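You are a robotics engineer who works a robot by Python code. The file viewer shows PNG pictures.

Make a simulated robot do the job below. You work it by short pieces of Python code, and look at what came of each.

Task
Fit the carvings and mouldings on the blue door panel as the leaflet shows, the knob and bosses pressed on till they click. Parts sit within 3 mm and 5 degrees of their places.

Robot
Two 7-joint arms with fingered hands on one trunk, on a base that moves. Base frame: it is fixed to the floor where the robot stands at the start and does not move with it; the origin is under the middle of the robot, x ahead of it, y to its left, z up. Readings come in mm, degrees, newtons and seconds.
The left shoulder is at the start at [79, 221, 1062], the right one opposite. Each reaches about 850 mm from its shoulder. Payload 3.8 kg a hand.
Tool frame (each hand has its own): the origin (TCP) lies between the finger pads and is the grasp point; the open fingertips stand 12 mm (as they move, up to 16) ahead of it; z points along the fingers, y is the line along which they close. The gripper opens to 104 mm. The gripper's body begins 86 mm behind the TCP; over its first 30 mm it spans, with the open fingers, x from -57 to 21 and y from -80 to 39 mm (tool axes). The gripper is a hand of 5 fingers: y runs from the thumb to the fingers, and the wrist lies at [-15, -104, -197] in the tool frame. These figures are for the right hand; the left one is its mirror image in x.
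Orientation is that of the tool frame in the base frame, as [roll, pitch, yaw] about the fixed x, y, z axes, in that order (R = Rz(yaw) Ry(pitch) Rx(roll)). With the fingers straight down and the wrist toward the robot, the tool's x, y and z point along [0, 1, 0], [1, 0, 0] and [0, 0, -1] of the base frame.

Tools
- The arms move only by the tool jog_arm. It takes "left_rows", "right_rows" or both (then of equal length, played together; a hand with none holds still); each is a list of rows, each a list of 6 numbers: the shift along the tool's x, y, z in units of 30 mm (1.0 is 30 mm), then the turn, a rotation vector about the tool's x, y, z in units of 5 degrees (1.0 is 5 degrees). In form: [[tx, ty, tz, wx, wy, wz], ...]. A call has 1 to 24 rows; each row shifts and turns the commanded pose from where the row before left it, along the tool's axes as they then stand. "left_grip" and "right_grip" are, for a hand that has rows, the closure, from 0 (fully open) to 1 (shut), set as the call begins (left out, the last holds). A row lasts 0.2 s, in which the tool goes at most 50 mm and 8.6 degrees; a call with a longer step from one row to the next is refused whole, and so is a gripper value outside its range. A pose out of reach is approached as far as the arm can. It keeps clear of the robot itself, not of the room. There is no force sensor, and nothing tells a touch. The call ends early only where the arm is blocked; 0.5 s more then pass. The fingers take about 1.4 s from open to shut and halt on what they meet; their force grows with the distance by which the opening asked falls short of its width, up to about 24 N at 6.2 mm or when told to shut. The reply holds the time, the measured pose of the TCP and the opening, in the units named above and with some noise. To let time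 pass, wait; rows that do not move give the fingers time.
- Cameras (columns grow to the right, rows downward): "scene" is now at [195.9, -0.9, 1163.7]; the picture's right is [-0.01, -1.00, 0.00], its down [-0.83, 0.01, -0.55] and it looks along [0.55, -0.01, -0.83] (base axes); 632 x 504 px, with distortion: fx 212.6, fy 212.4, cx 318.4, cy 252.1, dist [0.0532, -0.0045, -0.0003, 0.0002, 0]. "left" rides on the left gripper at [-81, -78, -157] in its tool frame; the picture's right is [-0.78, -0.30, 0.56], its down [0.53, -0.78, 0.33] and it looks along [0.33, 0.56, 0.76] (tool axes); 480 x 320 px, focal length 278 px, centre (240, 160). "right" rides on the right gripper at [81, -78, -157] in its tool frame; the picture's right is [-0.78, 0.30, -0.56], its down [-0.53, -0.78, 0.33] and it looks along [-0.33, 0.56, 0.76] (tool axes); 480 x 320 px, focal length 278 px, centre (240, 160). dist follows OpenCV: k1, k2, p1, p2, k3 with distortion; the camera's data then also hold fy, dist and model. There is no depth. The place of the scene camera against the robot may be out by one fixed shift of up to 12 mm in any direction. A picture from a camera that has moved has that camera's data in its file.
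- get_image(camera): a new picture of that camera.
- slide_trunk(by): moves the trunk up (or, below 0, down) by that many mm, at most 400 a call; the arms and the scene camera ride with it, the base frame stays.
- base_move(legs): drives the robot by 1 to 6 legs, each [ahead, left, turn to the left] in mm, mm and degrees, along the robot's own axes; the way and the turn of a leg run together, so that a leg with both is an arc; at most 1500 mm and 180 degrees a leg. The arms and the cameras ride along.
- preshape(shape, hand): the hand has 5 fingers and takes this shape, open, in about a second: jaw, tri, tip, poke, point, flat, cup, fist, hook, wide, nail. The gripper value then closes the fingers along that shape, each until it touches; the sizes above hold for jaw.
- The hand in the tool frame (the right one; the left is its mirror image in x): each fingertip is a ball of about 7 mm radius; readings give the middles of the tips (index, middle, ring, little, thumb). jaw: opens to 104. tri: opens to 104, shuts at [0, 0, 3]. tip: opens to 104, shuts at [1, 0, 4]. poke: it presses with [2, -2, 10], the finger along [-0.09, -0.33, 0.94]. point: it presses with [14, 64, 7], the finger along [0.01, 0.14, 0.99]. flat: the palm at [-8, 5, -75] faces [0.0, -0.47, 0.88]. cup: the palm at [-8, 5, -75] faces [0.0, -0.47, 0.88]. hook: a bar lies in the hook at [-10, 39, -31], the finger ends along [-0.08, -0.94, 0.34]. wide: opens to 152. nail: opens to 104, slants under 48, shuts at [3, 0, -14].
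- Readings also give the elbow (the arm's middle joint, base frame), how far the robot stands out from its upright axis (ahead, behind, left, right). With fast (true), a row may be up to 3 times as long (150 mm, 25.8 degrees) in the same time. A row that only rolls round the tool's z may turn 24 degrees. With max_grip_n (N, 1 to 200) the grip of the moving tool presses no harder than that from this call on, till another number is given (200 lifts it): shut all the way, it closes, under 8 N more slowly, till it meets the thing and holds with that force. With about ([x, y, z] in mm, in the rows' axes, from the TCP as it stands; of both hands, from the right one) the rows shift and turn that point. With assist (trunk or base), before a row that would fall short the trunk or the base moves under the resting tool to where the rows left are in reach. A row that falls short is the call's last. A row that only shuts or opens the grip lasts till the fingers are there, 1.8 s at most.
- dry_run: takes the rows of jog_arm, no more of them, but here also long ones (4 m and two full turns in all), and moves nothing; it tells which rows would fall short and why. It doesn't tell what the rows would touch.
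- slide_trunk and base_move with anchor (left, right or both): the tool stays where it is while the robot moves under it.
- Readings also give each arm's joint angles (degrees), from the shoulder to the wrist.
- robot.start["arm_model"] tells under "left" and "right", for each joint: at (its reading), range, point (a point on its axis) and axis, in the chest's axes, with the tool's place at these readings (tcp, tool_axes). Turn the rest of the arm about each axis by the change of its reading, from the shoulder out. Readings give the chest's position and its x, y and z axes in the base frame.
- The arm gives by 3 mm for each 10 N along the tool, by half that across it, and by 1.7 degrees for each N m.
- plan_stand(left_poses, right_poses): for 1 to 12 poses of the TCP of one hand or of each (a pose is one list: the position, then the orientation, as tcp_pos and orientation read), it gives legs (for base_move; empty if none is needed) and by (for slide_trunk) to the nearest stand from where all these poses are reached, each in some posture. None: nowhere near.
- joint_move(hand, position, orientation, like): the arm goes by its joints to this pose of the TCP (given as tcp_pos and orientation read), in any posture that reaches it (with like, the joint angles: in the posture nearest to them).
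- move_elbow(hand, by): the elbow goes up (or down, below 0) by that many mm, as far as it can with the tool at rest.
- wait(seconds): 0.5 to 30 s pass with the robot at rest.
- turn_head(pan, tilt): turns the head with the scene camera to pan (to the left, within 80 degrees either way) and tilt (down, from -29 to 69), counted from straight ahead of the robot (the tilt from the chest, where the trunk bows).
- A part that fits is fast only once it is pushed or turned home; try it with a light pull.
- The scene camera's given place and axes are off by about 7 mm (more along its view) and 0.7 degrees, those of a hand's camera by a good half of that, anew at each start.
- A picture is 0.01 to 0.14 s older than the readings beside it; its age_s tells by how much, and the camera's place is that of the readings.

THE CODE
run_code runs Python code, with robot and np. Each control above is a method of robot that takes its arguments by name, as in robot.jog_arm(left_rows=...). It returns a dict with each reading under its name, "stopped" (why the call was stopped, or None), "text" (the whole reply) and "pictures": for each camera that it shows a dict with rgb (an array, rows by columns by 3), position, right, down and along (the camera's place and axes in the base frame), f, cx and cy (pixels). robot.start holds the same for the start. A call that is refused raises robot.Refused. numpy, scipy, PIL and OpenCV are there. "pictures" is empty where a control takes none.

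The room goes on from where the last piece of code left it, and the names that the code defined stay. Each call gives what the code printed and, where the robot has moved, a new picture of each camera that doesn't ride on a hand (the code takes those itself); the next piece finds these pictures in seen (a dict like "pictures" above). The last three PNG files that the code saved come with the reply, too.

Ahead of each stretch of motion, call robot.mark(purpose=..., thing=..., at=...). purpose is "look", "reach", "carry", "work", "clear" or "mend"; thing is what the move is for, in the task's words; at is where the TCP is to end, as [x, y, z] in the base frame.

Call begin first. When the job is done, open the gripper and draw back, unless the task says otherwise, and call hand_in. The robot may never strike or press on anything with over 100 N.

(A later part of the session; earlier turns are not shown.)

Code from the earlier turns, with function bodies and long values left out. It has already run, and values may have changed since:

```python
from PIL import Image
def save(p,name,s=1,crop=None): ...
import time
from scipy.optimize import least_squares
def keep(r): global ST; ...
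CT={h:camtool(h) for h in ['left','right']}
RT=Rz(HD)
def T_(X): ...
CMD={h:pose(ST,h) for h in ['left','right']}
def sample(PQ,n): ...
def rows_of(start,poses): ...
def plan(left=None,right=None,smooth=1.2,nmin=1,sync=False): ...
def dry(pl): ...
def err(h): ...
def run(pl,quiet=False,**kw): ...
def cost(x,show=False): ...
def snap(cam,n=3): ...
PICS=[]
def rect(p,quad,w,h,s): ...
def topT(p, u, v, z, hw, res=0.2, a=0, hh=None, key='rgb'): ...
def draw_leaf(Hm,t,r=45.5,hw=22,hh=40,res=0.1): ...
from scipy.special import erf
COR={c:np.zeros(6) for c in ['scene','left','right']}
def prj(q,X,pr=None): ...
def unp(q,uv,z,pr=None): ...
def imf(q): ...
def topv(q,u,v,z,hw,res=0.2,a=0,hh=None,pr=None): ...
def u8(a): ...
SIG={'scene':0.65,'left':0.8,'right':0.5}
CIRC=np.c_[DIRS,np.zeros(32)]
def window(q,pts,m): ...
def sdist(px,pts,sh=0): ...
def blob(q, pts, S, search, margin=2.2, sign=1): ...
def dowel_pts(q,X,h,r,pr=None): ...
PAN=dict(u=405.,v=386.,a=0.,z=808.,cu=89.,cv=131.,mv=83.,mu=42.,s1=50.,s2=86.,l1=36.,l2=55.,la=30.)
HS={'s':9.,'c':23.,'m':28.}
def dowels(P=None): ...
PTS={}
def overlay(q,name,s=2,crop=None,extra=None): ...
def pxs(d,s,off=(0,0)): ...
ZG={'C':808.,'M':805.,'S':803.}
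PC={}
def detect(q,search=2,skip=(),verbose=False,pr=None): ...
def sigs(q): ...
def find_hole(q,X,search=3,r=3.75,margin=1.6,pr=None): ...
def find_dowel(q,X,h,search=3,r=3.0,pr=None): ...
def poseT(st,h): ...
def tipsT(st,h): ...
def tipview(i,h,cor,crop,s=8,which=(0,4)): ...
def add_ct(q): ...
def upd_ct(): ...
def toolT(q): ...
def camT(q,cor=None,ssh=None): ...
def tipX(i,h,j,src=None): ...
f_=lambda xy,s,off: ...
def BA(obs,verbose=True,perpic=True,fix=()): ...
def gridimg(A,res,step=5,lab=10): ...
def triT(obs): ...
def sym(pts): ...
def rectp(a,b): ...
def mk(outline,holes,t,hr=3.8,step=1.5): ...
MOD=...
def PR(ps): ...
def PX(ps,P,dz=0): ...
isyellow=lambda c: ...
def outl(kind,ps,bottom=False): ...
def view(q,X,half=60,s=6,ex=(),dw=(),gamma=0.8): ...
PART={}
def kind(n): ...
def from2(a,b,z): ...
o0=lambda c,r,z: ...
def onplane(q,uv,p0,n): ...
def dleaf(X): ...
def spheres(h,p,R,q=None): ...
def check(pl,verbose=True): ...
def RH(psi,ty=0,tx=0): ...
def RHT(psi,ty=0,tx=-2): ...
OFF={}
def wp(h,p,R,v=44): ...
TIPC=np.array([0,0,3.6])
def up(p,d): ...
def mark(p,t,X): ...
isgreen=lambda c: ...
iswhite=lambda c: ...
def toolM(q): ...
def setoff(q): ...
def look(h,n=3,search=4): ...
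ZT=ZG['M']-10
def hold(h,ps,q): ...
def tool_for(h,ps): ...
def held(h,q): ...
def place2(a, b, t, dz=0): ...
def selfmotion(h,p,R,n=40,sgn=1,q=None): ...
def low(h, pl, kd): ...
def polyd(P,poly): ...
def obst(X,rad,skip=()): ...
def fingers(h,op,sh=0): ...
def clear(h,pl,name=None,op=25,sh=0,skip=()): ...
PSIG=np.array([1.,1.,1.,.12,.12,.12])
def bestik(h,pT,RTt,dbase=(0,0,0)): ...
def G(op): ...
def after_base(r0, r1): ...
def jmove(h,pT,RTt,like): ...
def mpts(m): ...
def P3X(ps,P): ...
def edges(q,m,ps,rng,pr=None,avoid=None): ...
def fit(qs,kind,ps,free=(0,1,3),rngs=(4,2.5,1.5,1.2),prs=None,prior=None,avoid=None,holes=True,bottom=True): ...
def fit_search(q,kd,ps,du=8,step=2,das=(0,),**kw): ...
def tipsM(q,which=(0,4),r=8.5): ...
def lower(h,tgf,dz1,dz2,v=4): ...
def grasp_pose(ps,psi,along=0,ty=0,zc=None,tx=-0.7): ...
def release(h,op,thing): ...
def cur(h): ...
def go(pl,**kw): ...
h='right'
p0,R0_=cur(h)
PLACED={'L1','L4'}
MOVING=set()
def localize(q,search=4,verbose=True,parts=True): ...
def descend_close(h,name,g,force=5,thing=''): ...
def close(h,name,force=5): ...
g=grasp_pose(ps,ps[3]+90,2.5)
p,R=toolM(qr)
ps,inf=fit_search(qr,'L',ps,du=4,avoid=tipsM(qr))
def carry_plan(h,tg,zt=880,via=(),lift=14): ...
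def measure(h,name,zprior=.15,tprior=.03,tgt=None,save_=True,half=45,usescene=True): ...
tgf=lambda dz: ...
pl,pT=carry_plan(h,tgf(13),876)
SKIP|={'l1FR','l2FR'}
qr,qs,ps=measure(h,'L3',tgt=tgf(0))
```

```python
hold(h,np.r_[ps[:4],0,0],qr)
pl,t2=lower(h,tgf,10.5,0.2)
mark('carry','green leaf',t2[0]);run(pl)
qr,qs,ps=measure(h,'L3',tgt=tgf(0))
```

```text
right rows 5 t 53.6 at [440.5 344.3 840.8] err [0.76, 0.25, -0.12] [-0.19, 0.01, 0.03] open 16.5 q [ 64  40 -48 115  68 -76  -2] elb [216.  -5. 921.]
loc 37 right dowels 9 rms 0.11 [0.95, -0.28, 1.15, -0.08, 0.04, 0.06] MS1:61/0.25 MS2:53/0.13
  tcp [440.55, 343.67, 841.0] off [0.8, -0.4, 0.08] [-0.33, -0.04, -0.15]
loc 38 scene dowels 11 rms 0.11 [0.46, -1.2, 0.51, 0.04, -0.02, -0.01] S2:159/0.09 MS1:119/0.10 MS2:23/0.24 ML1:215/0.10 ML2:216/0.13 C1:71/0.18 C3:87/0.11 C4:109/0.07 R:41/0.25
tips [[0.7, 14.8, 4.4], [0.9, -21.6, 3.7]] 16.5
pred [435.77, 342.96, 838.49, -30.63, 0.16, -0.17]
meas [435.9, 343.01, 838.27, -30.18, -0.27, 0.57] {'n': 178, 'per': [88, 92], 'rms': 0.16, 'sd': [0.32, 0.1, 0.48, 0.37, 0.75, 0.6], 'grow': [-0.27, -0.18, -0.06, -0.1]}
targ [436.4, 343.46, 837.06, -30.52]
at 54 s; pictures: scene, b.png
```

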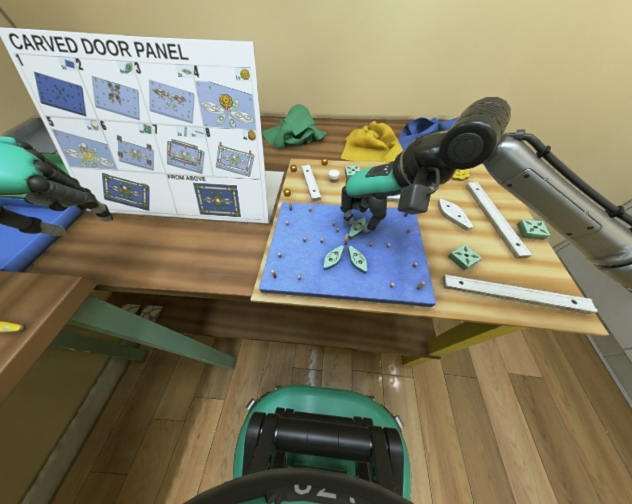

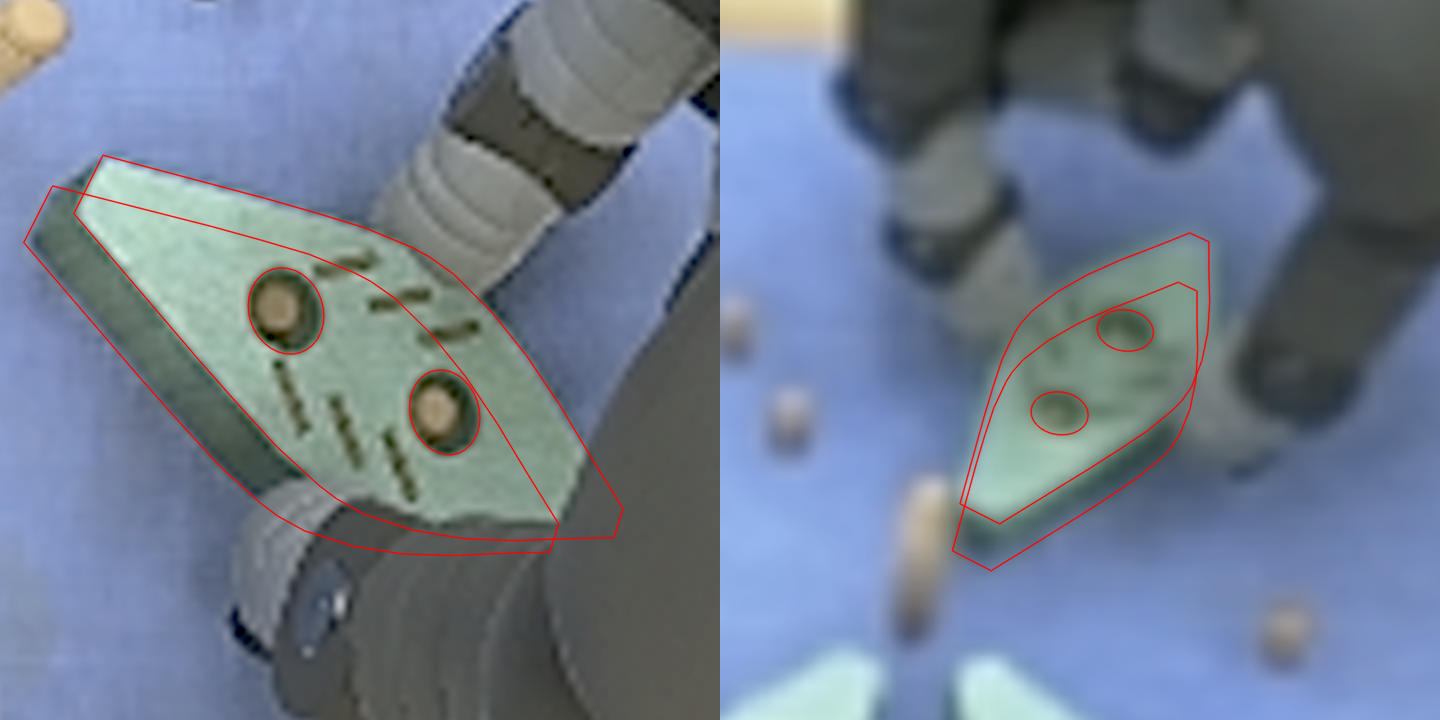

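```python
def put(name,ps): PART[name]=np.array(ps[:4],float);PLACED.add(name);MOVING.discard(name)
put('L3',tgf(0))
release(h,38,'green leaf')
def reach_plan(h,g,zt=882,hover=24,via=()):
    p0,R0_=cur(h);d=g[0]-p0;d[2]=0;d/=np.linalg.norm(d)
    return plan(**{h:[wp(h,up(p0,16),R0_,14),wp(h,np.r_[(p0+d*15)[:2],max(zt,p0[2]+25)],R0_,35)]+[wp(h,*v) for v in via]+[wp(h,np.r_[(g[0]-d*20)[:2],max(zt-8,g[0][2]+hover+15)],g[1]),wp(h,up(g[0],hover),g[1],25)]})
def gL2(ps):
    g=grasp_pose(ps,ps[3]-90,5.0);return g[0]+g[1][:,1]*2.5*np.array([1,1,0]),g[1]
g=gL2(PART['L2'])
S=fingers(h,34);print(obst(g[0]+S[:,:3]@g[1].T,S[:,3],('L2',)))
pl=reach_plan(h,g,hover=30);check(pl);clear(h,pl,op=38)
mark('reach','green leaf',g[0]);go(pl,right_grip=G(34))
qr=look('right');qs=look('scene')
print(fit(qs,'L',PART['L3'],holes=False))
ps,inf=fit(qr,'L',PART['L2'],avoid=tipsM(qr));print(ps.round(2).tolist(),PART['L2'],inf)
g=gL2(ps);S=fingers(h,ST['right_opening']);ex=[x+CIRC*r for x,r in zip((g[0]+S[:,:3]@g[1].T)[[0,4]],(7,7.5))]
Image.fromarray(np.hstack([view(qr,ps[:3],90,4,outl('L',ps,True)+ex,gamma=.7),view(qs,ps[:3],30,12,ex,gamma=.8)])).save('b.png')
```

```text
open 38.5 55.2
(np.float64(2.658018919159833), 'C2')
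right rows 13 leaflet [152, 156, 167, 185, 206, 230, 249, 244, 240, 240, 244, 253, 256] ik err 0 margin 29 [ 87.  35. -64.  71.  52. -67.  32.]
hands apart [348, 351, 368, 392, 399, 406, 415, 426, 440, 457, 477, 490, 494]
right clear panel:4 L3:8 L3:23 mlFR:37 mlFR:34 cFR:33 cFR:37 MS2:46 S1:45 B4:40 B4:39 C2:25 C2:20
right rows 13 t 58.3 at [671.3 176.4 852.2] err [-0.74, -0.48, -0.42] [-0.33, 0.05, 0.06] open 33.5 q [ 78  30 -47  71  42 -74  26] elb [271.  39. 964.]
loc 39 right dowels 0 rms 0.00 [0.2, -1.3, 0.7, 0.04, 0.04, -0.03] L2:83/0.26 S1:131/0.26 C2:92/0.16 R:56/0.26
  tcp [673.05, 176.22, 852.29] off [0.99, -0.62, -0.33] [-0.43, 0.06, -0.02]
loc 40 scene dowels 16 rms 0.12 [0.59, -1.39, 0.51, 0.0, -0.03, -0.03] L2:93/0.21 S1:153/0.11 S2:159/0.09 MS1:119/0.09 MS2:173/0.15 ML1:213/0.11 ML2:216/0.12 C1:85/0.24 C2:86/0.16 C3:87/0.10 C4:109/0.08 R:82/0.24
(array([437.9, 342.4, 837.1, -30.7]), {'n': 66, 'per': [66], 'rms': 0.11, 'sd': [0.32, 0.22, 0.59], 'grow': [-0.01, 0.0]})
[670.62, 171.14, 820.1, 90.25] [670.4 171.4 820.1  90.3] {'n': 95, 'per': [97], 'rms': 0.19, 'sd': [0.06, 0.09, 0.24], 'grow': [-0.09, -0.24]}
at 58 s; pictures: scene, b.png
```

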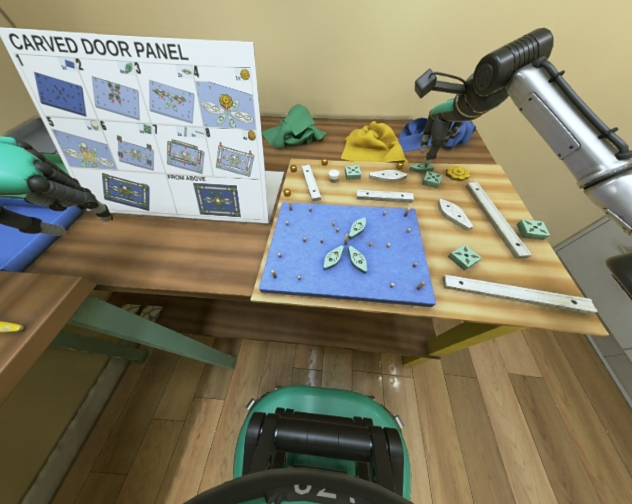

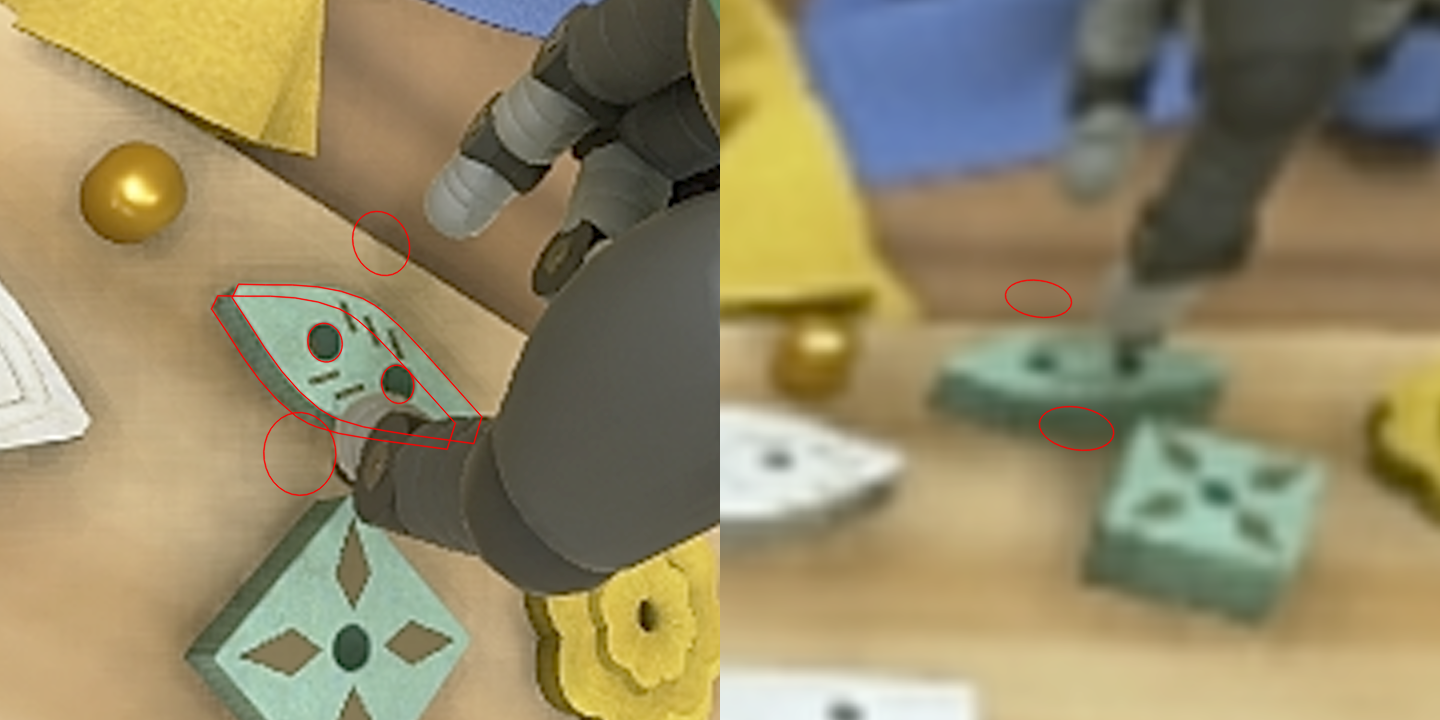

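```python
def pick(h,name,g,thing,along=0,force=5,du=4,tol=3.5):
    q=descend_close(h,name,g,thing=thing);kd=kind(name)
    ps,inf=fit(q,kd,PART[name],avoid=tipsM(q));p,R=toolM(q);rel=(PX(ps,np.array([[along,0]]))[0]-p)@R;print(ps.round(2).tolist(),inf,'in tool',rel)
    assert inf['n']>30 and np.abs(rel[:2]).max()<tol
    q=close(h,name,force)
    ps,inf=fit_search(q,kd,ps,du=du,avoid=tipsM(q));print(ps.round(2).tolist(),inf);hold(h,ps,q)
    Image.fromarray(view(q,ps[:3],60,6,outl(kd,ps,True),gamma=.7)).save('a.png');return q,ps
qr,ps=pick(h,'L2',g,'green leaf',5.0)
tgf=lambda dz:place2('l2FL','l1FL',10,dz)
pl,pT=carry_plan(h,tgf(13),880)
check(pl);clear(h,pl,'L2',sh=-4);r=dry(pl)
```

```text
right clear C2:14 C2:6 L2:2 L2:1
right rows 4 t 59.4 at [671.7 176.6 821.9] err [-0.41, -0.18, -1.13] [0.17, 0.17, 0.14] open 33.5 q [ 75  30 -47  70  41 -70  27] elb [263.  38. 953.]
loc 41 right dowels 0 rms 0.00 [0.38, -1.89, 1.21, 0.07, 0.06, -0.09] L2:70/0.35 S1:134/0.28 C2:66/0.30 R:57/0.34
  tcp [673.16, 176.6, 822.41] off [1.09, -0.17, -0.63] [0.02, 0.19, 0.22]
[670.74, 171.16, 820.1, 90.6] {'n': 81, 'per': [85], 'rms': 0.15, 'sd': [0.07, 0.08, 0.29], 'grow': [-0.08, -0.12]} in tool [-0.4 -2.5  2.3]
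closed 22.1 [[0.7, 15.8, 3.8], [0.3, -20.2, 3.2]] 60.5
loc 42 right dowels 0 rms 0.00 [0.53, -1.79, 1.04, 0.13, 0.06, -0.06] S1:135/0.22 C2:81/0.20 R:59/0.29
  tcp [673.31, 176.32, 822.78] off [1.25, -0.45, -0.25] [0.03, 0.11, 0.21]
[671.97, 170.66, 820.1, 89.44] {'n': 69, 'per': [73], 'rms': 0.2, 'sd': [0.06, 0.07, 0.23], 'grow': [-0.0, -0.22]}
right rows 15 leaflet [257, 256, 250, 236, 206, 177, 150, 127, 108, 95, 87, 84, 80, 75, 73] ik err 0 margin 20 [ 131.    2. -118.   95.   93.  -94.  144.]
hands apart [492, 492, 487, 473, 439, 405, 372, 342, 313, 285, 248, 215, 204, 202, 201]
right clear C2:3 C2:4 C2:12 B4:27 C2:42 C2:44 MS2:47 MS2:47 mlFR:35 mlFR:34 L3:30 ctr:20 ctr:12 l1FL:8 l1FL:4
every row is in reach
right fingertips at the last pose, as now bent (base frame): [[553.0, 197.0, 849.0], [539.0, 215.0, 901.0], [522.0, 216.0, 910.0], [511.0, 215.0, 915.0], [545.0, 232.0, 849.0]]
at 61 s; pictures: scene, a.png
```

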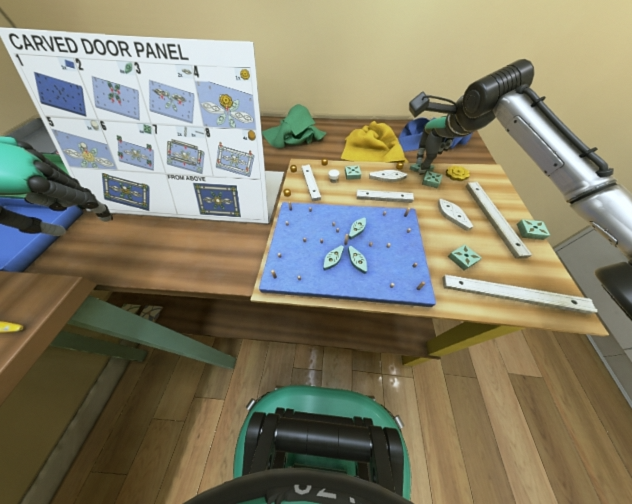

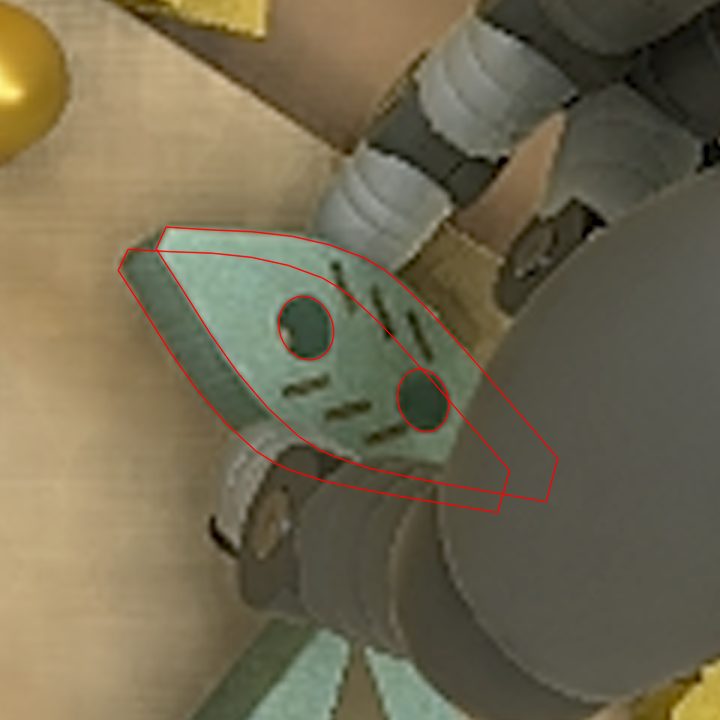

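```python
mark('carry','green leaf',pT);run(pl)
SKIP|={'l1FL','l2FL'}
qr,qs,ps=measure(h,'L2',tgt=tgf(0));save(qr,'r.png',2)
print(fit([qr,qs],'L',PART['L3'],free=range(6),holes=False,prior=[.01,.01,.01,.01,.03,.03]))
```

```text
right rows 15 t 64.0 at [441.4 388.9 852.4] err [0.34, -0.76, -0.59] [-0.29, -0.01, 0.12] open 21.8 q [ 115    8 -103   95   77 -108  143] elb [ 312.  155. 1111.]
loc 43 right dowels 3 rms 0.15 [-1.4, -2.36, -0.02, 0.08, 0.06, 0.07] S1:97/0.20 S2:157/0.13 MS1:97/0.12 MS2:184/0.17 ML1:215/0.29 ML2:50/0.36 C1:45/0.35 C2:73/0.22 C4:111/0.14 R:19/0.27
  tcp [442.7, 389.84, 852.64] off [1.64, 0.19, -0.35] [-0.28, -0.07, 0.19]
loc 44 scene dowels 10 rms 0.13 [0.43, -1.31, 0.39, -0.01, -0.03, -0.03] S1:153/0.11 S2:159/0.09 MS2:151/0.16 ML1:215/0.10 ML2:216/0.13 C1:74/0.20 C2:85/0.19 C3:86/0.10 C4:109/0.08 R:56/0.19
tips [[0.6, 17.2, 4.8], [0.5, -19.3, 3.9]] 21.8
pred [437.13, 388.14, 849.95, 29.63, -0.36, 0.0]
meas [437.52, 388.89, 851.31, 28.73, -1.01, -0.09] {'n': 119, 'per': [58, 62], 'rms': 0.2, 'sd': [0.09, 0.17, 0.25, 0.51, 0.86, 0.84], 'grow': [-0.03, -0.07, 0.02, -0.0]}
targ [436.74, 387.52, 837.06, 29.65]
Traceback (most recent call last):
  File "code45", line 5, in <module>
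    print(fit([qr,qs],'L',PART['L3'],free=range(6),holes=False,prior=[.01,.01,.01,.01,.03,.03]))
          ~~~^^^^^^^^^^^^^^^^^^^^^^^^^^^^^^^^^^^^^^^^^^^^^^^^^^^^^^^^^^^^^^^^^^^^^^^^^^^^^^^^^^
  File "code37", line 42, in fit
    o=least_squares(f,np.r_[ps[free],np.zeros(2*len(qs))],loss='cauchy',f_scale=max(0.3,rng/5));ps[free]=o.x[:len(free)]
                            ~~^^^^^^
IndexError: index 4 is out of bounds for axis 0 with size 4
at 64 s; pictures: scene, b.png, r.png
```

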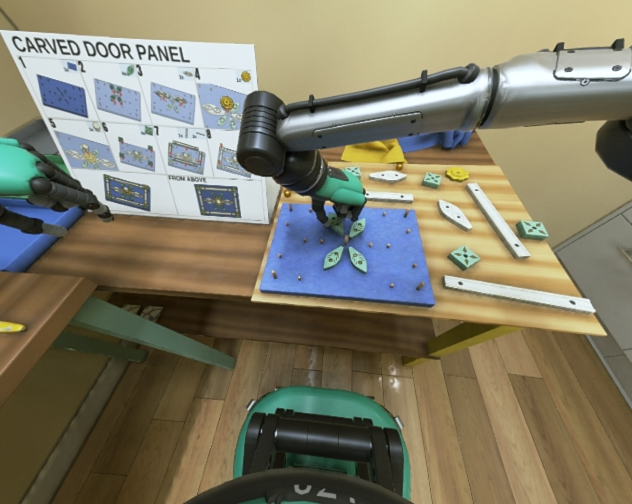

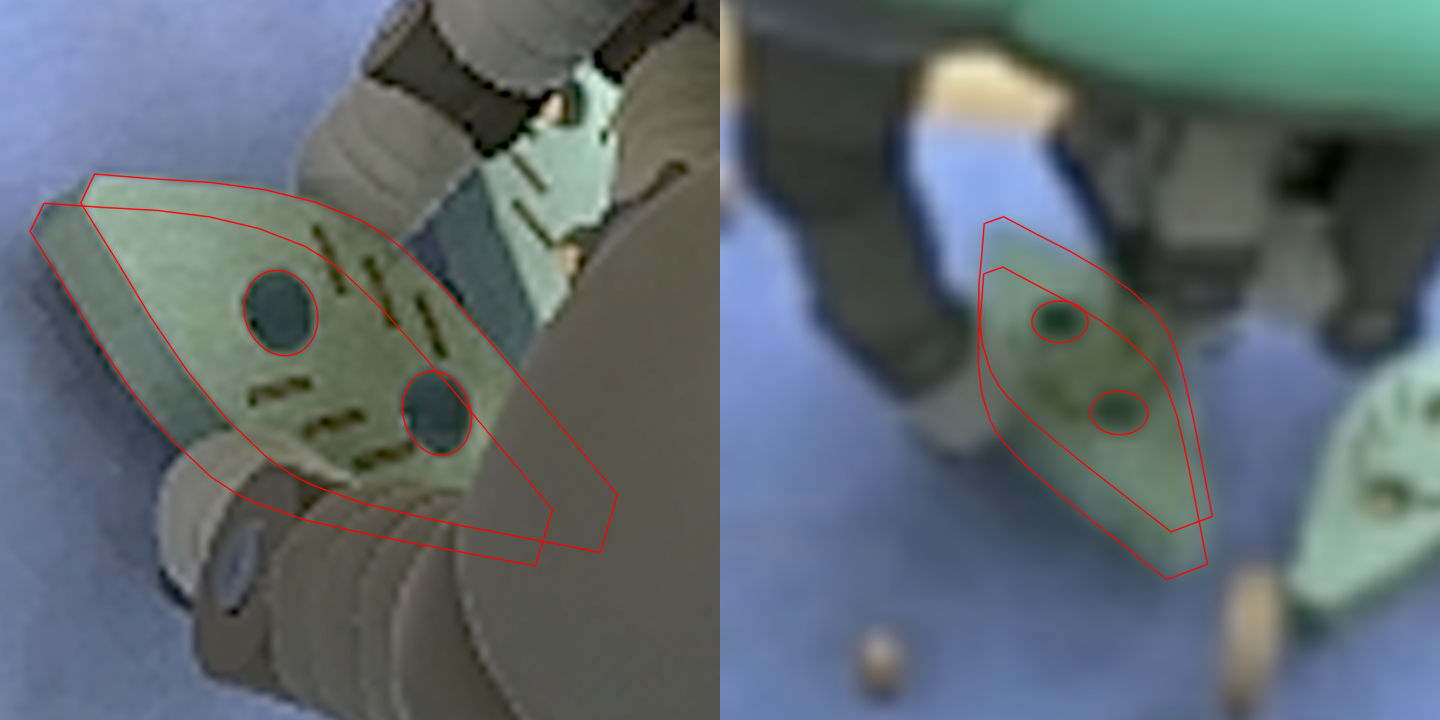

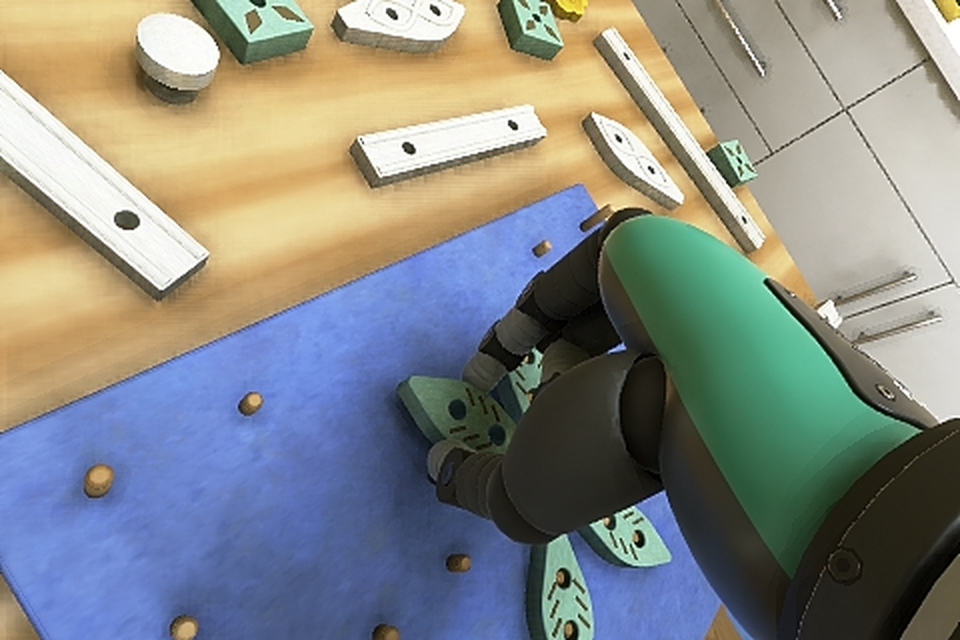

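```python
def dpts(q,X,h,r,hc,rt,pr=None):
    X=np.array(X);return prj(q,np.r_[X+CIRC*r,X+CIRC*r+[0,0,h-hc],X+CIRC*rt+[0,0,h]],pr)
D=dowels();items=[]
for i,ks in {26:['cNL','msNL','mlNL','msFL','s2L','s1R','s2R'],35:['ctr','s1L','s2L','l1FL','l2FL','cNL','msNL','mlNL'],43:['cFL','mlFL','s1L','mlFR'],8:['msNR','s1R','s2R','msFR']}.items():
    q=PICS[i]
    for k in ks:
        X,hh_=D[k];pts=dowel_pts(q,X,hh_,3);px=window(q,pts,5)
        if px is None: continue
        px=px[sdist(px,pts)<3.5];y=q['Sb'][px[:,1],px[:,0]]
        def f(x,full=False):
            t=0.5*(1+erf(sdist(px,dpts(q,X,x[2],x[3],2.0,x[3]-1.2),x[:2])/0.6/1.414));A=np.c_[t,np.ones(len(t)),t*(px[:,0]-px[:,0].mean()),t*(px[:,1]-px[:,1].mean())]
            c=np.linalg.lstsq(A,y,rcond=None)[0];r=A@c-y
            return (c,r) if full else r
        o=least_squares(f,[0,0,hh_,3]);c,r=f(o.x,True);d=find_dowel(q,X,hh_,2)
        print(i,k,o.x.round(2).tolist(),c[:2].round(),round(r.std(),1),'|',d and (d['ok'],d['sh'].round(2).tolist(),round(d['g'],2),d['c'].round().tolist(),round(d['rms'],1)))
Image.fromarray(np.hstack([view(PICS[26],D['cNL'][0]+[0,0,12],20,14,(),('cNL',)),view(PICS[26],D['mlNL'][0]+[0,0,4],20,14,(),('mlNL',)),view(PICS[43],D['cFL'][0]+[0,0,12],20,14,(),('cFL',))])).save('a.png')
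```

```text
26 cNL [-0.1, 0.11, 23.3, 2.76] [176. -13.] 34.8 | (np.True_, [-0.13, 0.12], np.float64(-0.29), [177.0, -11.0], np.float64(23.5))
26 msNL [0.08, -0.17, 9.06, 3.0] [189.  -4.] 13.1 | (np.True_, [0.01, -0.09], np.float64(-0.07), [180.0, -3.0], np.float64(14.4))
26 mlNL [0.01, -0.03, 9.61, 3.03] [173.  -9.] 12.3 | (np.True_, [0.03, -0.02], np.float64(0.03), [164.0, -7.0], np.float64(14.5))
26 msFL [0.17, -0.11, 8.61, 3.01] [187.   1.] 15.0 | (np.True_, [0.08, -0.02], np.float64(-0.1), [177.0, 3.0], np.float64(16.5))
26 s2L [0.15, -0.05, 9.12, 3.05] [172.  -7.] 12.1 | (np.True_, [0.1, 0.03], np.float64(-0.0), [162.0, -6.0], np.float64(14.0))
26 s1R [-0.03, 0.12, 9.29, 3.09] [95. -5.] 9.0 | (np.True_, [-0.11, 0.04], np.float64(0.03), [88.0, -5.0], np.float64(10.6))
35 ctr [-0.09, -0.13, 30.37, 2.88] [115. -10.] 13.4 | (np.False_, [0.22, -0.12], np.float64(-0.02), [106.0, -9.0], np.float64(19.5))
35 s1L [-0.16, -0.06, 9.93, 2.95] [178. -13.] 13.0 | (np.True_, [-0.07, -0.12], np.float64(-0.0), [169.0, -11.0], np.float64(16.1))
35 s2L [-0.03, -0.2, 9.2, 3.05] [195. -13.] 13.0 | (np.True_, [-0.03, -0.13], np.float64(0.01), [186.0, -11.0], np.float64(14.1))
35 l1FL [0.2, -0.06, 9.28, 3.11] [125.  -3.] 10.7 | (np.True_, [0.15, 0.12], np.float64(0.04), [117.0, -2.0], np.float64(14.6))
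35 l2FL [0.2, -0.05, 9.35, 3.03] [142. -10.] 8.6 | (np.True_, [0.22, 0.06], np.float64(-0.0), [134.0, -9.0], np.float64(13.5))
35 msNL [-0.07, -0.11, 8.91, 3.03] [194.  -9.] 15.7 | (np.True_, [-0.11, 0.01], np.float64(-0.07), [184.0, -9.0], np.float64(16.5))
35 mlNL [-0.05, 0.11, 9.56, 3.0] [179. -10.] 12.1 | (np.True_, [-0.05, 0.11], np.float64(-0.02), [168.0, -10.0], np.float64(14.6))
43 cFL [-0.08, -0.25, 21.83, 3.08] [107. -20.] 11.3 | (np.True_, [-0.22, 0.15], np.float64(-0.1), [98.0, -20.0], np.float64(12.1))
43 mlFL [0.18, -0.22, 9.25, 3.06] [149. -15.] 10.5 | (np.True_, [0.07, -0.05], np.float64(0.01), [141.0, -14.0], np.float64(13.8))
43 s1L [0.1, -0.2, 9.03, 3.16] [47. -4.] 4.7 | (np.False_, [-0.5, -0.42], np.float64(0.11), [41.0, -4.0], np.float64(10.8))
43 mlFR [-0.03, -0.24, 8.94, 3.18] [164.  -3.] 10.4 | (np.True_, [-0.05, -0.24], np.float64(0.1), [155.0, -2.0], np.float64(11.6))
8 msNR [0.09, 0.0, 9.29, 2.93] [186.  -9.] 12.9 | (np.True_, [0.16, -0.08], np.float64(-0.04), [176.0, -7.0], np.float64(14.3))
8 s1R [0.06, 0.03, 8.73, 2.98] [177.  -3.] 10.6 | (np.True_, [0.04, 0.1], np.float64(-0.05), [169.0, 1.0], np.float64(12.5))
8 s2R [0.14, -0.07, 7.97, 3.02] [171.   0.] 15.5 | (np.True_, [-0.01, 0.1], np.float64(-0.24), [162.0, 3.0], np.float64(20.3))
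8 msFR [0.08, -0.09, 8.36, 3.09] [172.  -2.] 15.1 | (np.True_, [-0.02, 0.02], np.float64(-0.12), [161.0, -1.0], np.float64(16.6))
at 64 s; pictures: a.png
```

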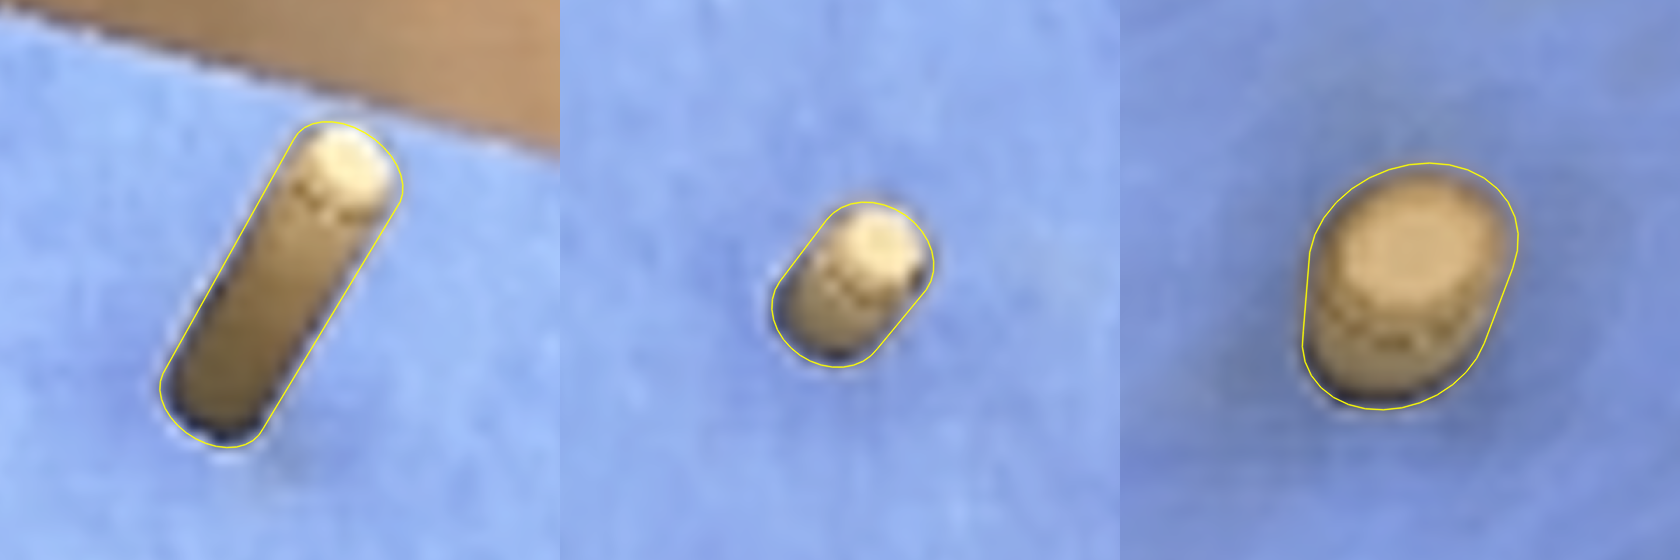

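```python
HS.update(s=9.3,c=22.8,m=30.)
def dowel_pts(q,X,h,r,pr=None): return dpts(q,X,h,r,2.0,1.8,pr)
def blob(q,pts,S,search,margin=2.2,sign=1):
    if np.abs(pts).max()>2000: return None
    sg=SIG[q['cam']]*1.1;sh=np.zeros(2)
    px=window(q,pts,margin+1)
    if px is None: return None
    if search>0:
        d=sdist(px,pts);k=d<margin;pk=px[k];t=0.5*(1+erf(d[k]/sg/1.414));t-=t.mean();t/=np.linalg.norm(t)
        best=-1e9;h,w=S.shape
        for dx in range(-search,search+1):
            for dy in range(-search,search+1):
                y=S[np.clip(pk[:,1]+dy,0,h-1),np.clip(pk[:,0]+dx,0,w-1)];y=y-y.mean();sc=(y@t)**2/np.linalg.norm(y+1e-6)*np.sign(y@t)*(1-0.3*(dx*dx+dy*dy)/(2*search**2))
                if sc>best: best=sc;sh=np.array([dx,dy],float)
    g=0
    for it in range(2):
        px=window(q,pts+sh,margin+1)
        if px is None: return None
        px=px[sdist(px,pts,sh)<margin+np.clip(g,0,1)];y=S[px[:,1],px[:,0]];pc=px-px.mean(0);big=len(px)>110
        def f(x,full=False):
            t=0.5*(1+erf((sdist(px,pts,x[:2])-x[2])/sg/1.414));A=np.c_[t,np.ones(len(t))]
            if big: A=np.c_[A,t[:,None]*pc]
            c=np.linalg.lstsq(A,y,rcond=None)[0];r=A@c-y
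            return (c,r) if full else r
        o=least_squares(f,np.r_[sh,g],max_nfev=15);sh=o.x[:2];g=o.x[2]
        if np.abs(sh).max()>search+3: return None
    c,r=f(o.x,True);return sh,g,c[:2],r.std()
sk={i:set() for i in range(len(PICS))}
for i in range(len(PICS)):
    if i>=16: sk[i]|={'l1NR','l2NR'}
    if i>=26: sk[i]|={'l1NL','l2NL'}
    if i>=35: sk[i]|={'l1FR','l2FR'}
    if i>=43: sk[i]|={'l1FL','l2FL'}
ids=[0,1,2,4,5,6,8,9,10,11,13,16,23,24,25,26,28,32,35,37,39,40,43,44]
t0=time.time();OBS=sum([detect(PICS[i],1,sk[i]) for i in ids],[]);print(len(OBS),time.time()-t0)
PCold=dict(PC);res=BA(OBS);print(time.time()-t0)
for i in PCold:
    if i not in PC: PC[i]=PCold[i]
```

```text
414 13.588884115219116
scene [1.41, -1.52, -2.27, 0.02, 0.08, -0.17] sd [3.44, 3.43, 4.45, 0.06, 0.08, 0.08]
left [-1.48, 4.49, -4.35, -0.12, 0.1, -0.14] sd [0.42, 0.46, 0.83, 0.09, 0.08, 0.08]
right [3.47, 2.52, -7.55, -0.12, -0.38, 0.18] sd [0.37, 0.41, 0.72, 0.07, 0.06, 0.07]
ssh [ 1.8 -3.2  4. ] tips [[0.4, 0.1], [1.5, 0.8], [0.0, 0.9], [-1.3, 0.6], [-0.3, -0.1], [-1.0, 0.1], [-0.3, 0.5], [-0.8, -0.0], [0.1, -0.1], [0.2, -0.8], [-1.1, 0.9], [0.7, 0.1]]
{'u': 397.44, 'v': 365.9, 'a': -0.36, 'z': 827.41, 'cu': 84.95, 'cv': 124.89, 'mv': 80.48, 'mu': 40.48, 's1': 47.98, 's2': 81.94, 'l1': 34.95, 'l2': 52.93, 'la': 30.04} [0.5, 0.39, 0.09, 0.63] {'C': 824.38, 'M': 820.39, 'S': 820.47}
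0 scene 30 0.12 [-0.02, 1.22, -0.15, 0.06, 0.01, -0.0]
1 left 28 0.1 [-0.9, -0.83, 0.35, -0.04, 0.1, 0.11]
2 right 4 0.02 [-0.14, 0.27, -0.8, -0.19, 0.02, -0.1]
4 scene 34 0.1 [-0.18, 0.5, -0.36, -0.0, 0.01, 0.0]
5 left 24 0.09 [-0.05, 0.52, -0.14, -0.05, 0.02, 0.05]
6 right 6 0.03 [-0.33, 0.61, 0.18, -0.04, -0.02, -0.03]
8 right 15 0.06 [0.15, -0.26, -0.56, 0.05, 0.0, 0.03]
9 scene 34 0.1 [-0.24, 0.6, -0.43, 0.01, 0.02, 0.01]
10 right 12 0.05 [-0.24, -0.47, -0.0, 0.08, -0.07, 0.03]
11 left 11 0.05 [1.46, 0.25, -0.42, 0.02, 0.04, -0.02]
13 left 8 0.07 [1.17, -0.83, -0.78, 0.05, 0.05, -0.03]
16 left 12 0.07 [-0.0, -0.48, 1.26, -0.0, 0.01, -0.06]
23 right 19 0.07 [0.3, 0.25, 0.22, -0.07, 0.0, 0.11]
24 scene 30 0.09 [-0.08, -0.07, 0.49, 0.05, 0.02, -0.02]
25 right 17 0.09 [0.2, 0.22, -0.87, -0.07, -0.03, -0.03]
26 right 7 0.04 [-0.44, -0.2, -0.39, 0.02, -0.03, -0.04]
28 right 6 0.07 [0.05, -0.31, 0.31, 0.06, 0.04, -0.06]
32 scene 32 0.09 [0.44, -0.67, -0.02, 0.0, -0.02, -0.0]
35 right 11 0.07 [0.19, 0.2, 0.25, -0.04, 0.05, 0.04]
37 right 11 0.07 [0.5, 0.01, 0.46, 0.01, -0.01, 0.09]
39 right 3 0.03 [-0.1, -0.48, 0.35, 0.06, -0.01, -0.06]
40 scene 29 0.09 [0.21, -0.55, 0.11, 0.01, -0.0, -0.01]
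43 right 12 0.1 [-0.42, -1.42, -0.42, 0.03, 0.02, 0.0]
44 scene 19 0.09 [0.11, -0.48, 0.07, -0.01, -0.01, -0.02]
20.57120656967163
at 64 s; pictures: none, as the robot has not moved
```

```python
PAN.update(cu=85.,cv=125.,mv=80.5,mu=40.5,s1=48.,s2=82.,l1=35.,l2=53.,la=30.)
ZT=ZG['M']-10
use2={'S1':[1,5,6,39,43],'S2':[6,9,23,25,43],'MS1':[1,5,11,35,43],'MS2':[1,5,11,43],'ML1':[6,2,23,25,43],'ML2':[8,10,23,25],'C1':[1,5,43],'C2':[1,2,6,39],'C3':[8,10,23],'C4':[2,6,43],'R':[2,6,39]}
for n in use2:
    PART[n][2]=ZT+MOD[kind(n)]['t'];PART[n][0]-=1;PART[n],inf=fit([PICS[i] for i in use2[n]],kind(n),PART[n],bottom=False);print(n,PART[n].round(2).tolist(),inf['n'],inf['rms'])
for n,k in dict(L1='NR',L4='NL',L3='FR').items(): PART[n]=place2('l2'+k,'l1'+k,10)
upd_ct();print(CT['right'][0])
qr,qs,ps=measure(h,'L2',tgt=tgf(0))
for n in ('L1','L4','L3'): print(n,PART[n],fit([qr,qs],'L',np.r_[PART[n],0,0],free=range(6),holes=False,rngs=(2,1.5,1.2),prior=[.01,.01,.01,.01,.03,.03]))
assert abs(ps[4])<3 and abs(ps[5])<3 and np.abs(ps[:2]-tgf(0)[:2]).max()<3
hold(h,np.r_[ps[:4],0,0],qr)
pl,t2=lower(h,tgf,11,0.2)
mark('carry','green leaf',t2[0]);run(pl)
qr,qs,ps=measure(h,'L2',tgt=tgf(0))
```

```text
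S1 [633.39, 257.42, 820.39, -88.21] 644 0.2
S2 [509.66, 132.89, 820.39, 27.96] 597 0.18
MS1 [596.73, 458.28, 820.39, 18.6] 535 0.15
MS2 [555.83, 275.92, 820.39, 88.08] 727 0.15
ML1 [504.63, 51.14, 820.39, 8.59] 509 0.18
ML2 [323.87, 84.52, 820.39, 83.19] 561 0.16
C1 [639.75, 351.3, 824.39, 7.88] 216 0.14
C2 [620.93, 155.65, 824.39, -21.12] 396 0.15
C3 [390.15, 141.61, 824.39, 36.17] 307 0.16
C4 [468.68, -5.34, 824.39, -6.32] 275 0.14
R [652.78, 87.03, 818.39, 8.92] 184 0.25
[  81.5  -77.7 -156.7]
loc 45 right dowels 3 rms 0.05 [-0.51, -1.41, -0.55, 0.02, 0.04, 0.03] S1:97/0.15 S2:157/0.12 MS1:97/0.07 MS2:184/0.16 ML1:214/0.28 ML2:50/0.23 C1:45/0.15 C2:73/0.22 C4:111/0.11 R:20/0.23
  tcp [441.4, 389.88, 852.92] off [0.34, 0.22, -0.08] [-0.24, -0.05, 0.19]
loc 46 scene dowels 10 rms 0.11 [0.13, -0.32, -0.19, 0.01, -0.02, -0.03] S1:153/0.11 S2:158/0.08 MS2:152/0.17 ML1:215/0.10 ML2:216/0.13 C1:74/0.18 C2:85/0.19 C3:86/0.08 C4:109/0.11 R:56/0.18
tips [[0.6, 17.2, 4.8], [0.5, -19.3, 3.9]] 21.8
pred [435.84, 388.18, 850.23, 29.63, -0.31, -0.0]
meas [436.29, 389.17, 851.83, 28.78, -1.17, -0.04] {'n': 109, 'per': [53, 60], 'rms': 0.18, 'sd': [0.09, 0.17, 0.25, 0.53, 0.91, 0.86], 'grow': [-0.03, -0.08, 0.01, 0.0]}
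targ [435.69, 387.66, 837.41, 29.64]
L1 [ 359.2  344.1  837.4 -150.4] (array([ 358.7,  344.3,  838.2, -150.2,   -0.3,    1. ]), {'n': 111, 'per': [51, 60], 'rms': 0.14, 'sd': [0.22, 0.27, 0.36, 0.6, 0.82, 0.77], 'grow': [-0.01, 0.0, -0.06, 0.0]})
L4 [359.5 388.1 837.4 149.6] (array([359. , 388.9, 838.3, 148.2,  -0.9,  -0. ]), {'n': 97, 'per': [39, 58], 'rms': 0.17, 'sd': [0.23, 0.21, 0.16, 0.51, 0.72, 0.64], 'grow': [-0.02, 0.0, -0.14, 0.0]})
L3 [435.4 343.7 837.4 -30.4] (array([437.1, 342.9, 836.5, -30.5,  10.4,   2.5]), {'n': 80, 'per': [23, 59], 'rms': 0.15, 'sd': [0.4, 0.26, 0.22, 0.64, 0.93, 0.85], 'grow': [-0.01, 0.0, -0.06, 0.0]})
right rows 6 t 65.6 at [440.2 389.3 839.8] err [-0.27, 1.08, 1.03] [0.03, -0.17, -0.03] open 22.4 q [ 117    7 -107   96   79 -105  144] elb [ 312.  159. 1119.]
loc 47 right dowels 3 rms 0.06 [-1.7, -1.72, -1.03, 0.01, 0.01, 0.04] S1:53/0.18 S2:157/0.13 MS1:97/0.08 MS2:184/0.17 ML1:215/0.32 ML2:71/0.21 C1:27/0.13 C2:50/0.21 C4:109/0.12
  tcp [441.49, 388.77, 839.58] off [1.04, 0.56, 0.8] [-0.13, -0.16, 0.04]
loc 48 scene dowels 10 rms 0.11 [0.2, -0.17, -0.13, 0.06, -0.01, -0.05] S1:153/0.12 S2:159/0.09 MS2:157/0.18 ML1:215/0.10 ML2:216/0.13 C1:85/0.17 C2:85/0.15 C3:86/0.09 C4:110/0.10 R:60/0.17
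tips [[0.6, 17.2, 4.8], [-0.2, -20.2, 3.0]] 22.4
pred [436.39, 388.0, 838.47, 29.49, 0.04, -0.15]
meas [436.28, 387.88, 838.53, 30.34, -0.21, -0.46] {'n': 111, 'per': [58, 57], 'rms': 0.19, 'sd': [0.09, 0.19, 0.28, 0.58, 0.98, 0.9], 'grow': [-0.05, -0.19, 0.02, -0.1]}
targ [435.69, 387.66, 837.41, 29.64]
at 66 s; pictures: scene, b.png
```

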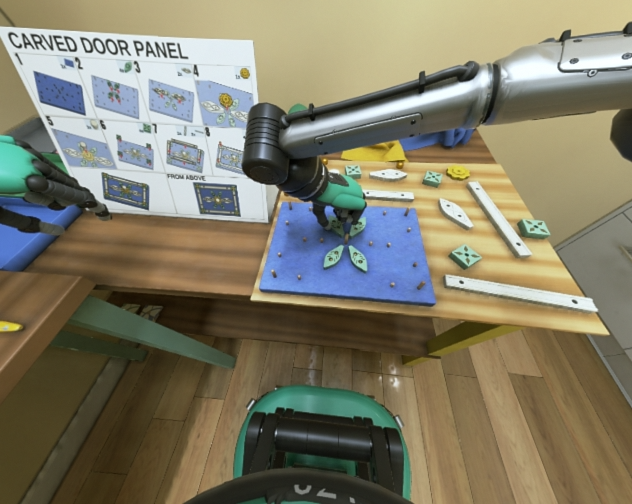

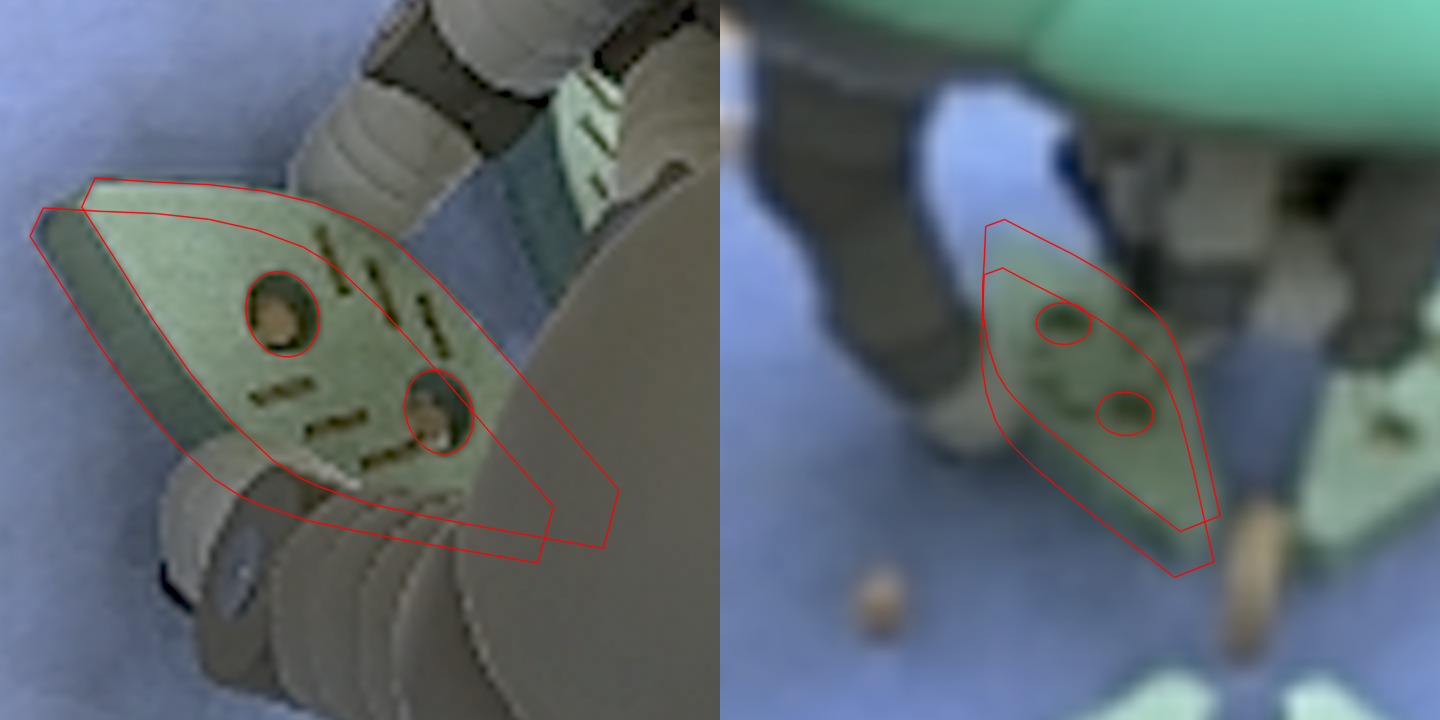

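```python
put('L2',tgf(0))
release(h,37,'green leaf')
def gS(ps,sg):
    g=grasp_pose(ps,ps[3]+90*sg,2.5);return g[0]+g[1][:,1]*2*np.array([1,1,0]),g[1]
g=gS(PART['S1'],1)
p0,R0_=cur(h)
mark('reach','white scroll',g[0])
pl=reach_plan(h,g,hover=26);check(pl);clear(h,pl,op=45)
go({h:pl[h][:3]},quiet=True)
qr=look(h);qs=look('scene')
for n in ('L2','L3','L1','L4'): print(n,PART[n],fit([qr,qs],'L',np.r_[PART[n],0,0],free=range(6),holes=False,rngs=(2,1.5,1.2),prior=[.01,.01,.01,.01,.03,.03]))
Image.fromarray(np.hstack([view(qr,PART['L3'][:3],60,6,outl('L',PART['L3'],True)+outl('L',PART['L2'],True),gamma=.7),view(qs,dowels()['ctr'][0],30,12,outl('L',PART['L3'],True),gamma=.8)])).save('a.png')
go({h:pl[h][3:]},right_grip=G(53))
qr=look('right');qs=look('scene')
ps,inf=fit(qr,'S',PART['S1'],avoid=tipsM(qr));print(ps.round(2).tolist(),PART['S1'],inf)
Image.fromarray(np.hstack([view(qr,ps[:3],90,4,outl('S',ps,True),gamma=.7),view(qs,dowels()['ctr'][0],30,12,gamma=1)])).save('b.png')
```

```text
open 40.9 67.1
right rows 13 leaflet [71, 78, 82, 84, 89, 96, 106, 119, 135, 153, 171, 178, 180] ik err 0 margin 19 [101.  36. -88.  82.  59. -64.  51.]
hands apart [203, 207, 224, 249, 273, 289, 306, 326, 347, 370, 392, 404, 408]
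right clear panel:2 L2:9 L2:19 L2:32 L2:34 panel:40 panel:40 panel:41 MS2:45 S1:44 S1:40 S1:25 S1:19
loc 49 right dowels 3 rms 0.11 [-0.31, -1.89, 0.65, -0.07, 0.05, -0.13] S1:159/0.17 S2:73/0.13 MS1:100/0.11 MS2:183/0.16 ML1:132/0.32 C1:110/0.12 C2:105/0.20 C4:86/0.10 R:85/0.15
  tcp [459.95, 375.25, 879.56] off [1.38, -0.45, -0.1] [-0.07, 0.08, 0.09]
loc 50 scene dowels 11 rms 0.16 [0.29, -0.35, -0.19, 0.03, -0.02, -0.04] S1:122/0.13 S2:159/0.09 MS1:111/0.17 MS2:118/0.17 ML1:215/0.11 ML2:215/0.13 C2:85/0.16 C3:86/0.08 C4:108/0.09 R:59/0.14
L2 [435.7 387.7 837.4  29.6] (array([436.4, 387.6, 838.7,  30.8,  -1.4,  -1.9]), {'n': 122, 'per': [54, 69], 'rms': 0.15, 'sd': [0.11, 0.18, 0.33, 0.42, 1.0, 0.72], 'grow': [-0.05, 0.0, -0.13, 0.0]})
L3 [435.4 343.7 837.4 -30.4] (array([435.2, 343.2, 838.5, -30.8,   0.4,   0.9]), {'n': 127, 'per': [58, 72], 'rms': 0.15, 'sd': [0.17, 0.14, 0.19, 0.44, 0.82, 0.55], 'grow': [-0.02, 0.0, -0.02, 0.0]})
L1 [ 359.2  344.1  837.4 -150.4] (array([ 358.6,  344.3,  838.5, -150.5,    0. ,    0.7]), {'n': 131, 'per': [69, 62], 'rms': 0.13, 'sd': [0.16, 0.17, 0.25, 0.28, 1.05, 0.49], 'grow': [-0.16, 0.0, -0.07, 0.0]})
L4 [359.5 388.1 837.4 149.6] (array([359. , 388.7, 838.5, 148. ,  -3.8,  -0.6]), {'n': 88, 'per': [18, 70], 'rms': 0.11, 'sd': [0.32, 0.18, 0.44, 0.53, 1.99, 1.04], 'grow': [-0.02, 0.0, -0.17, 0.0]})
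right rows 10 t 70.9 at [635.7 254.2 848.8] err [1.3, -0.19, 0.61] [-0.22, -0.26, 0.15] open 52.2 q [ 116   34 -110   82   70  -53   57] elb [ 282.   26. 1105.]
loc 51 right dowels 0 rms 0.00 [0.63, -0.75, 0.68, 0.04, 0.09, -0.1] S1:143/0.21 MS2:99/0.19 C1:112/0.23 C2:87/0.16 R:40/0.28
  tcp [635.58, 254.42, 847.34] off [1.2, -0.0, -0.84] [-0.16, -0.32, 0.24]
loc 52 scene dowels 14 rms 0.10 [0.33, -0.3, -0.18, 0.03, -0.02, -0.02] S1:126/0.11 S2:159/0.09 MS1:119/0.08 MS2:173/0.18 ML1:215/0.11 ML2:216/0.12 C1:86/0.17 C2:85/0.15 C3:87/0.07 C4:109/0.10 R:65/0.21
[633.38, 257.38, 820.39, -88.25] [633.4 257.4 820.4 -88.2] {'n': 160, 'per': [164], 'rms': 0.21, 'sd': [0.04, 0.07, 0.1], 'grow': [-0.13, -0.14]}
at 71 s; pictures: scene, a.png, b.png
```

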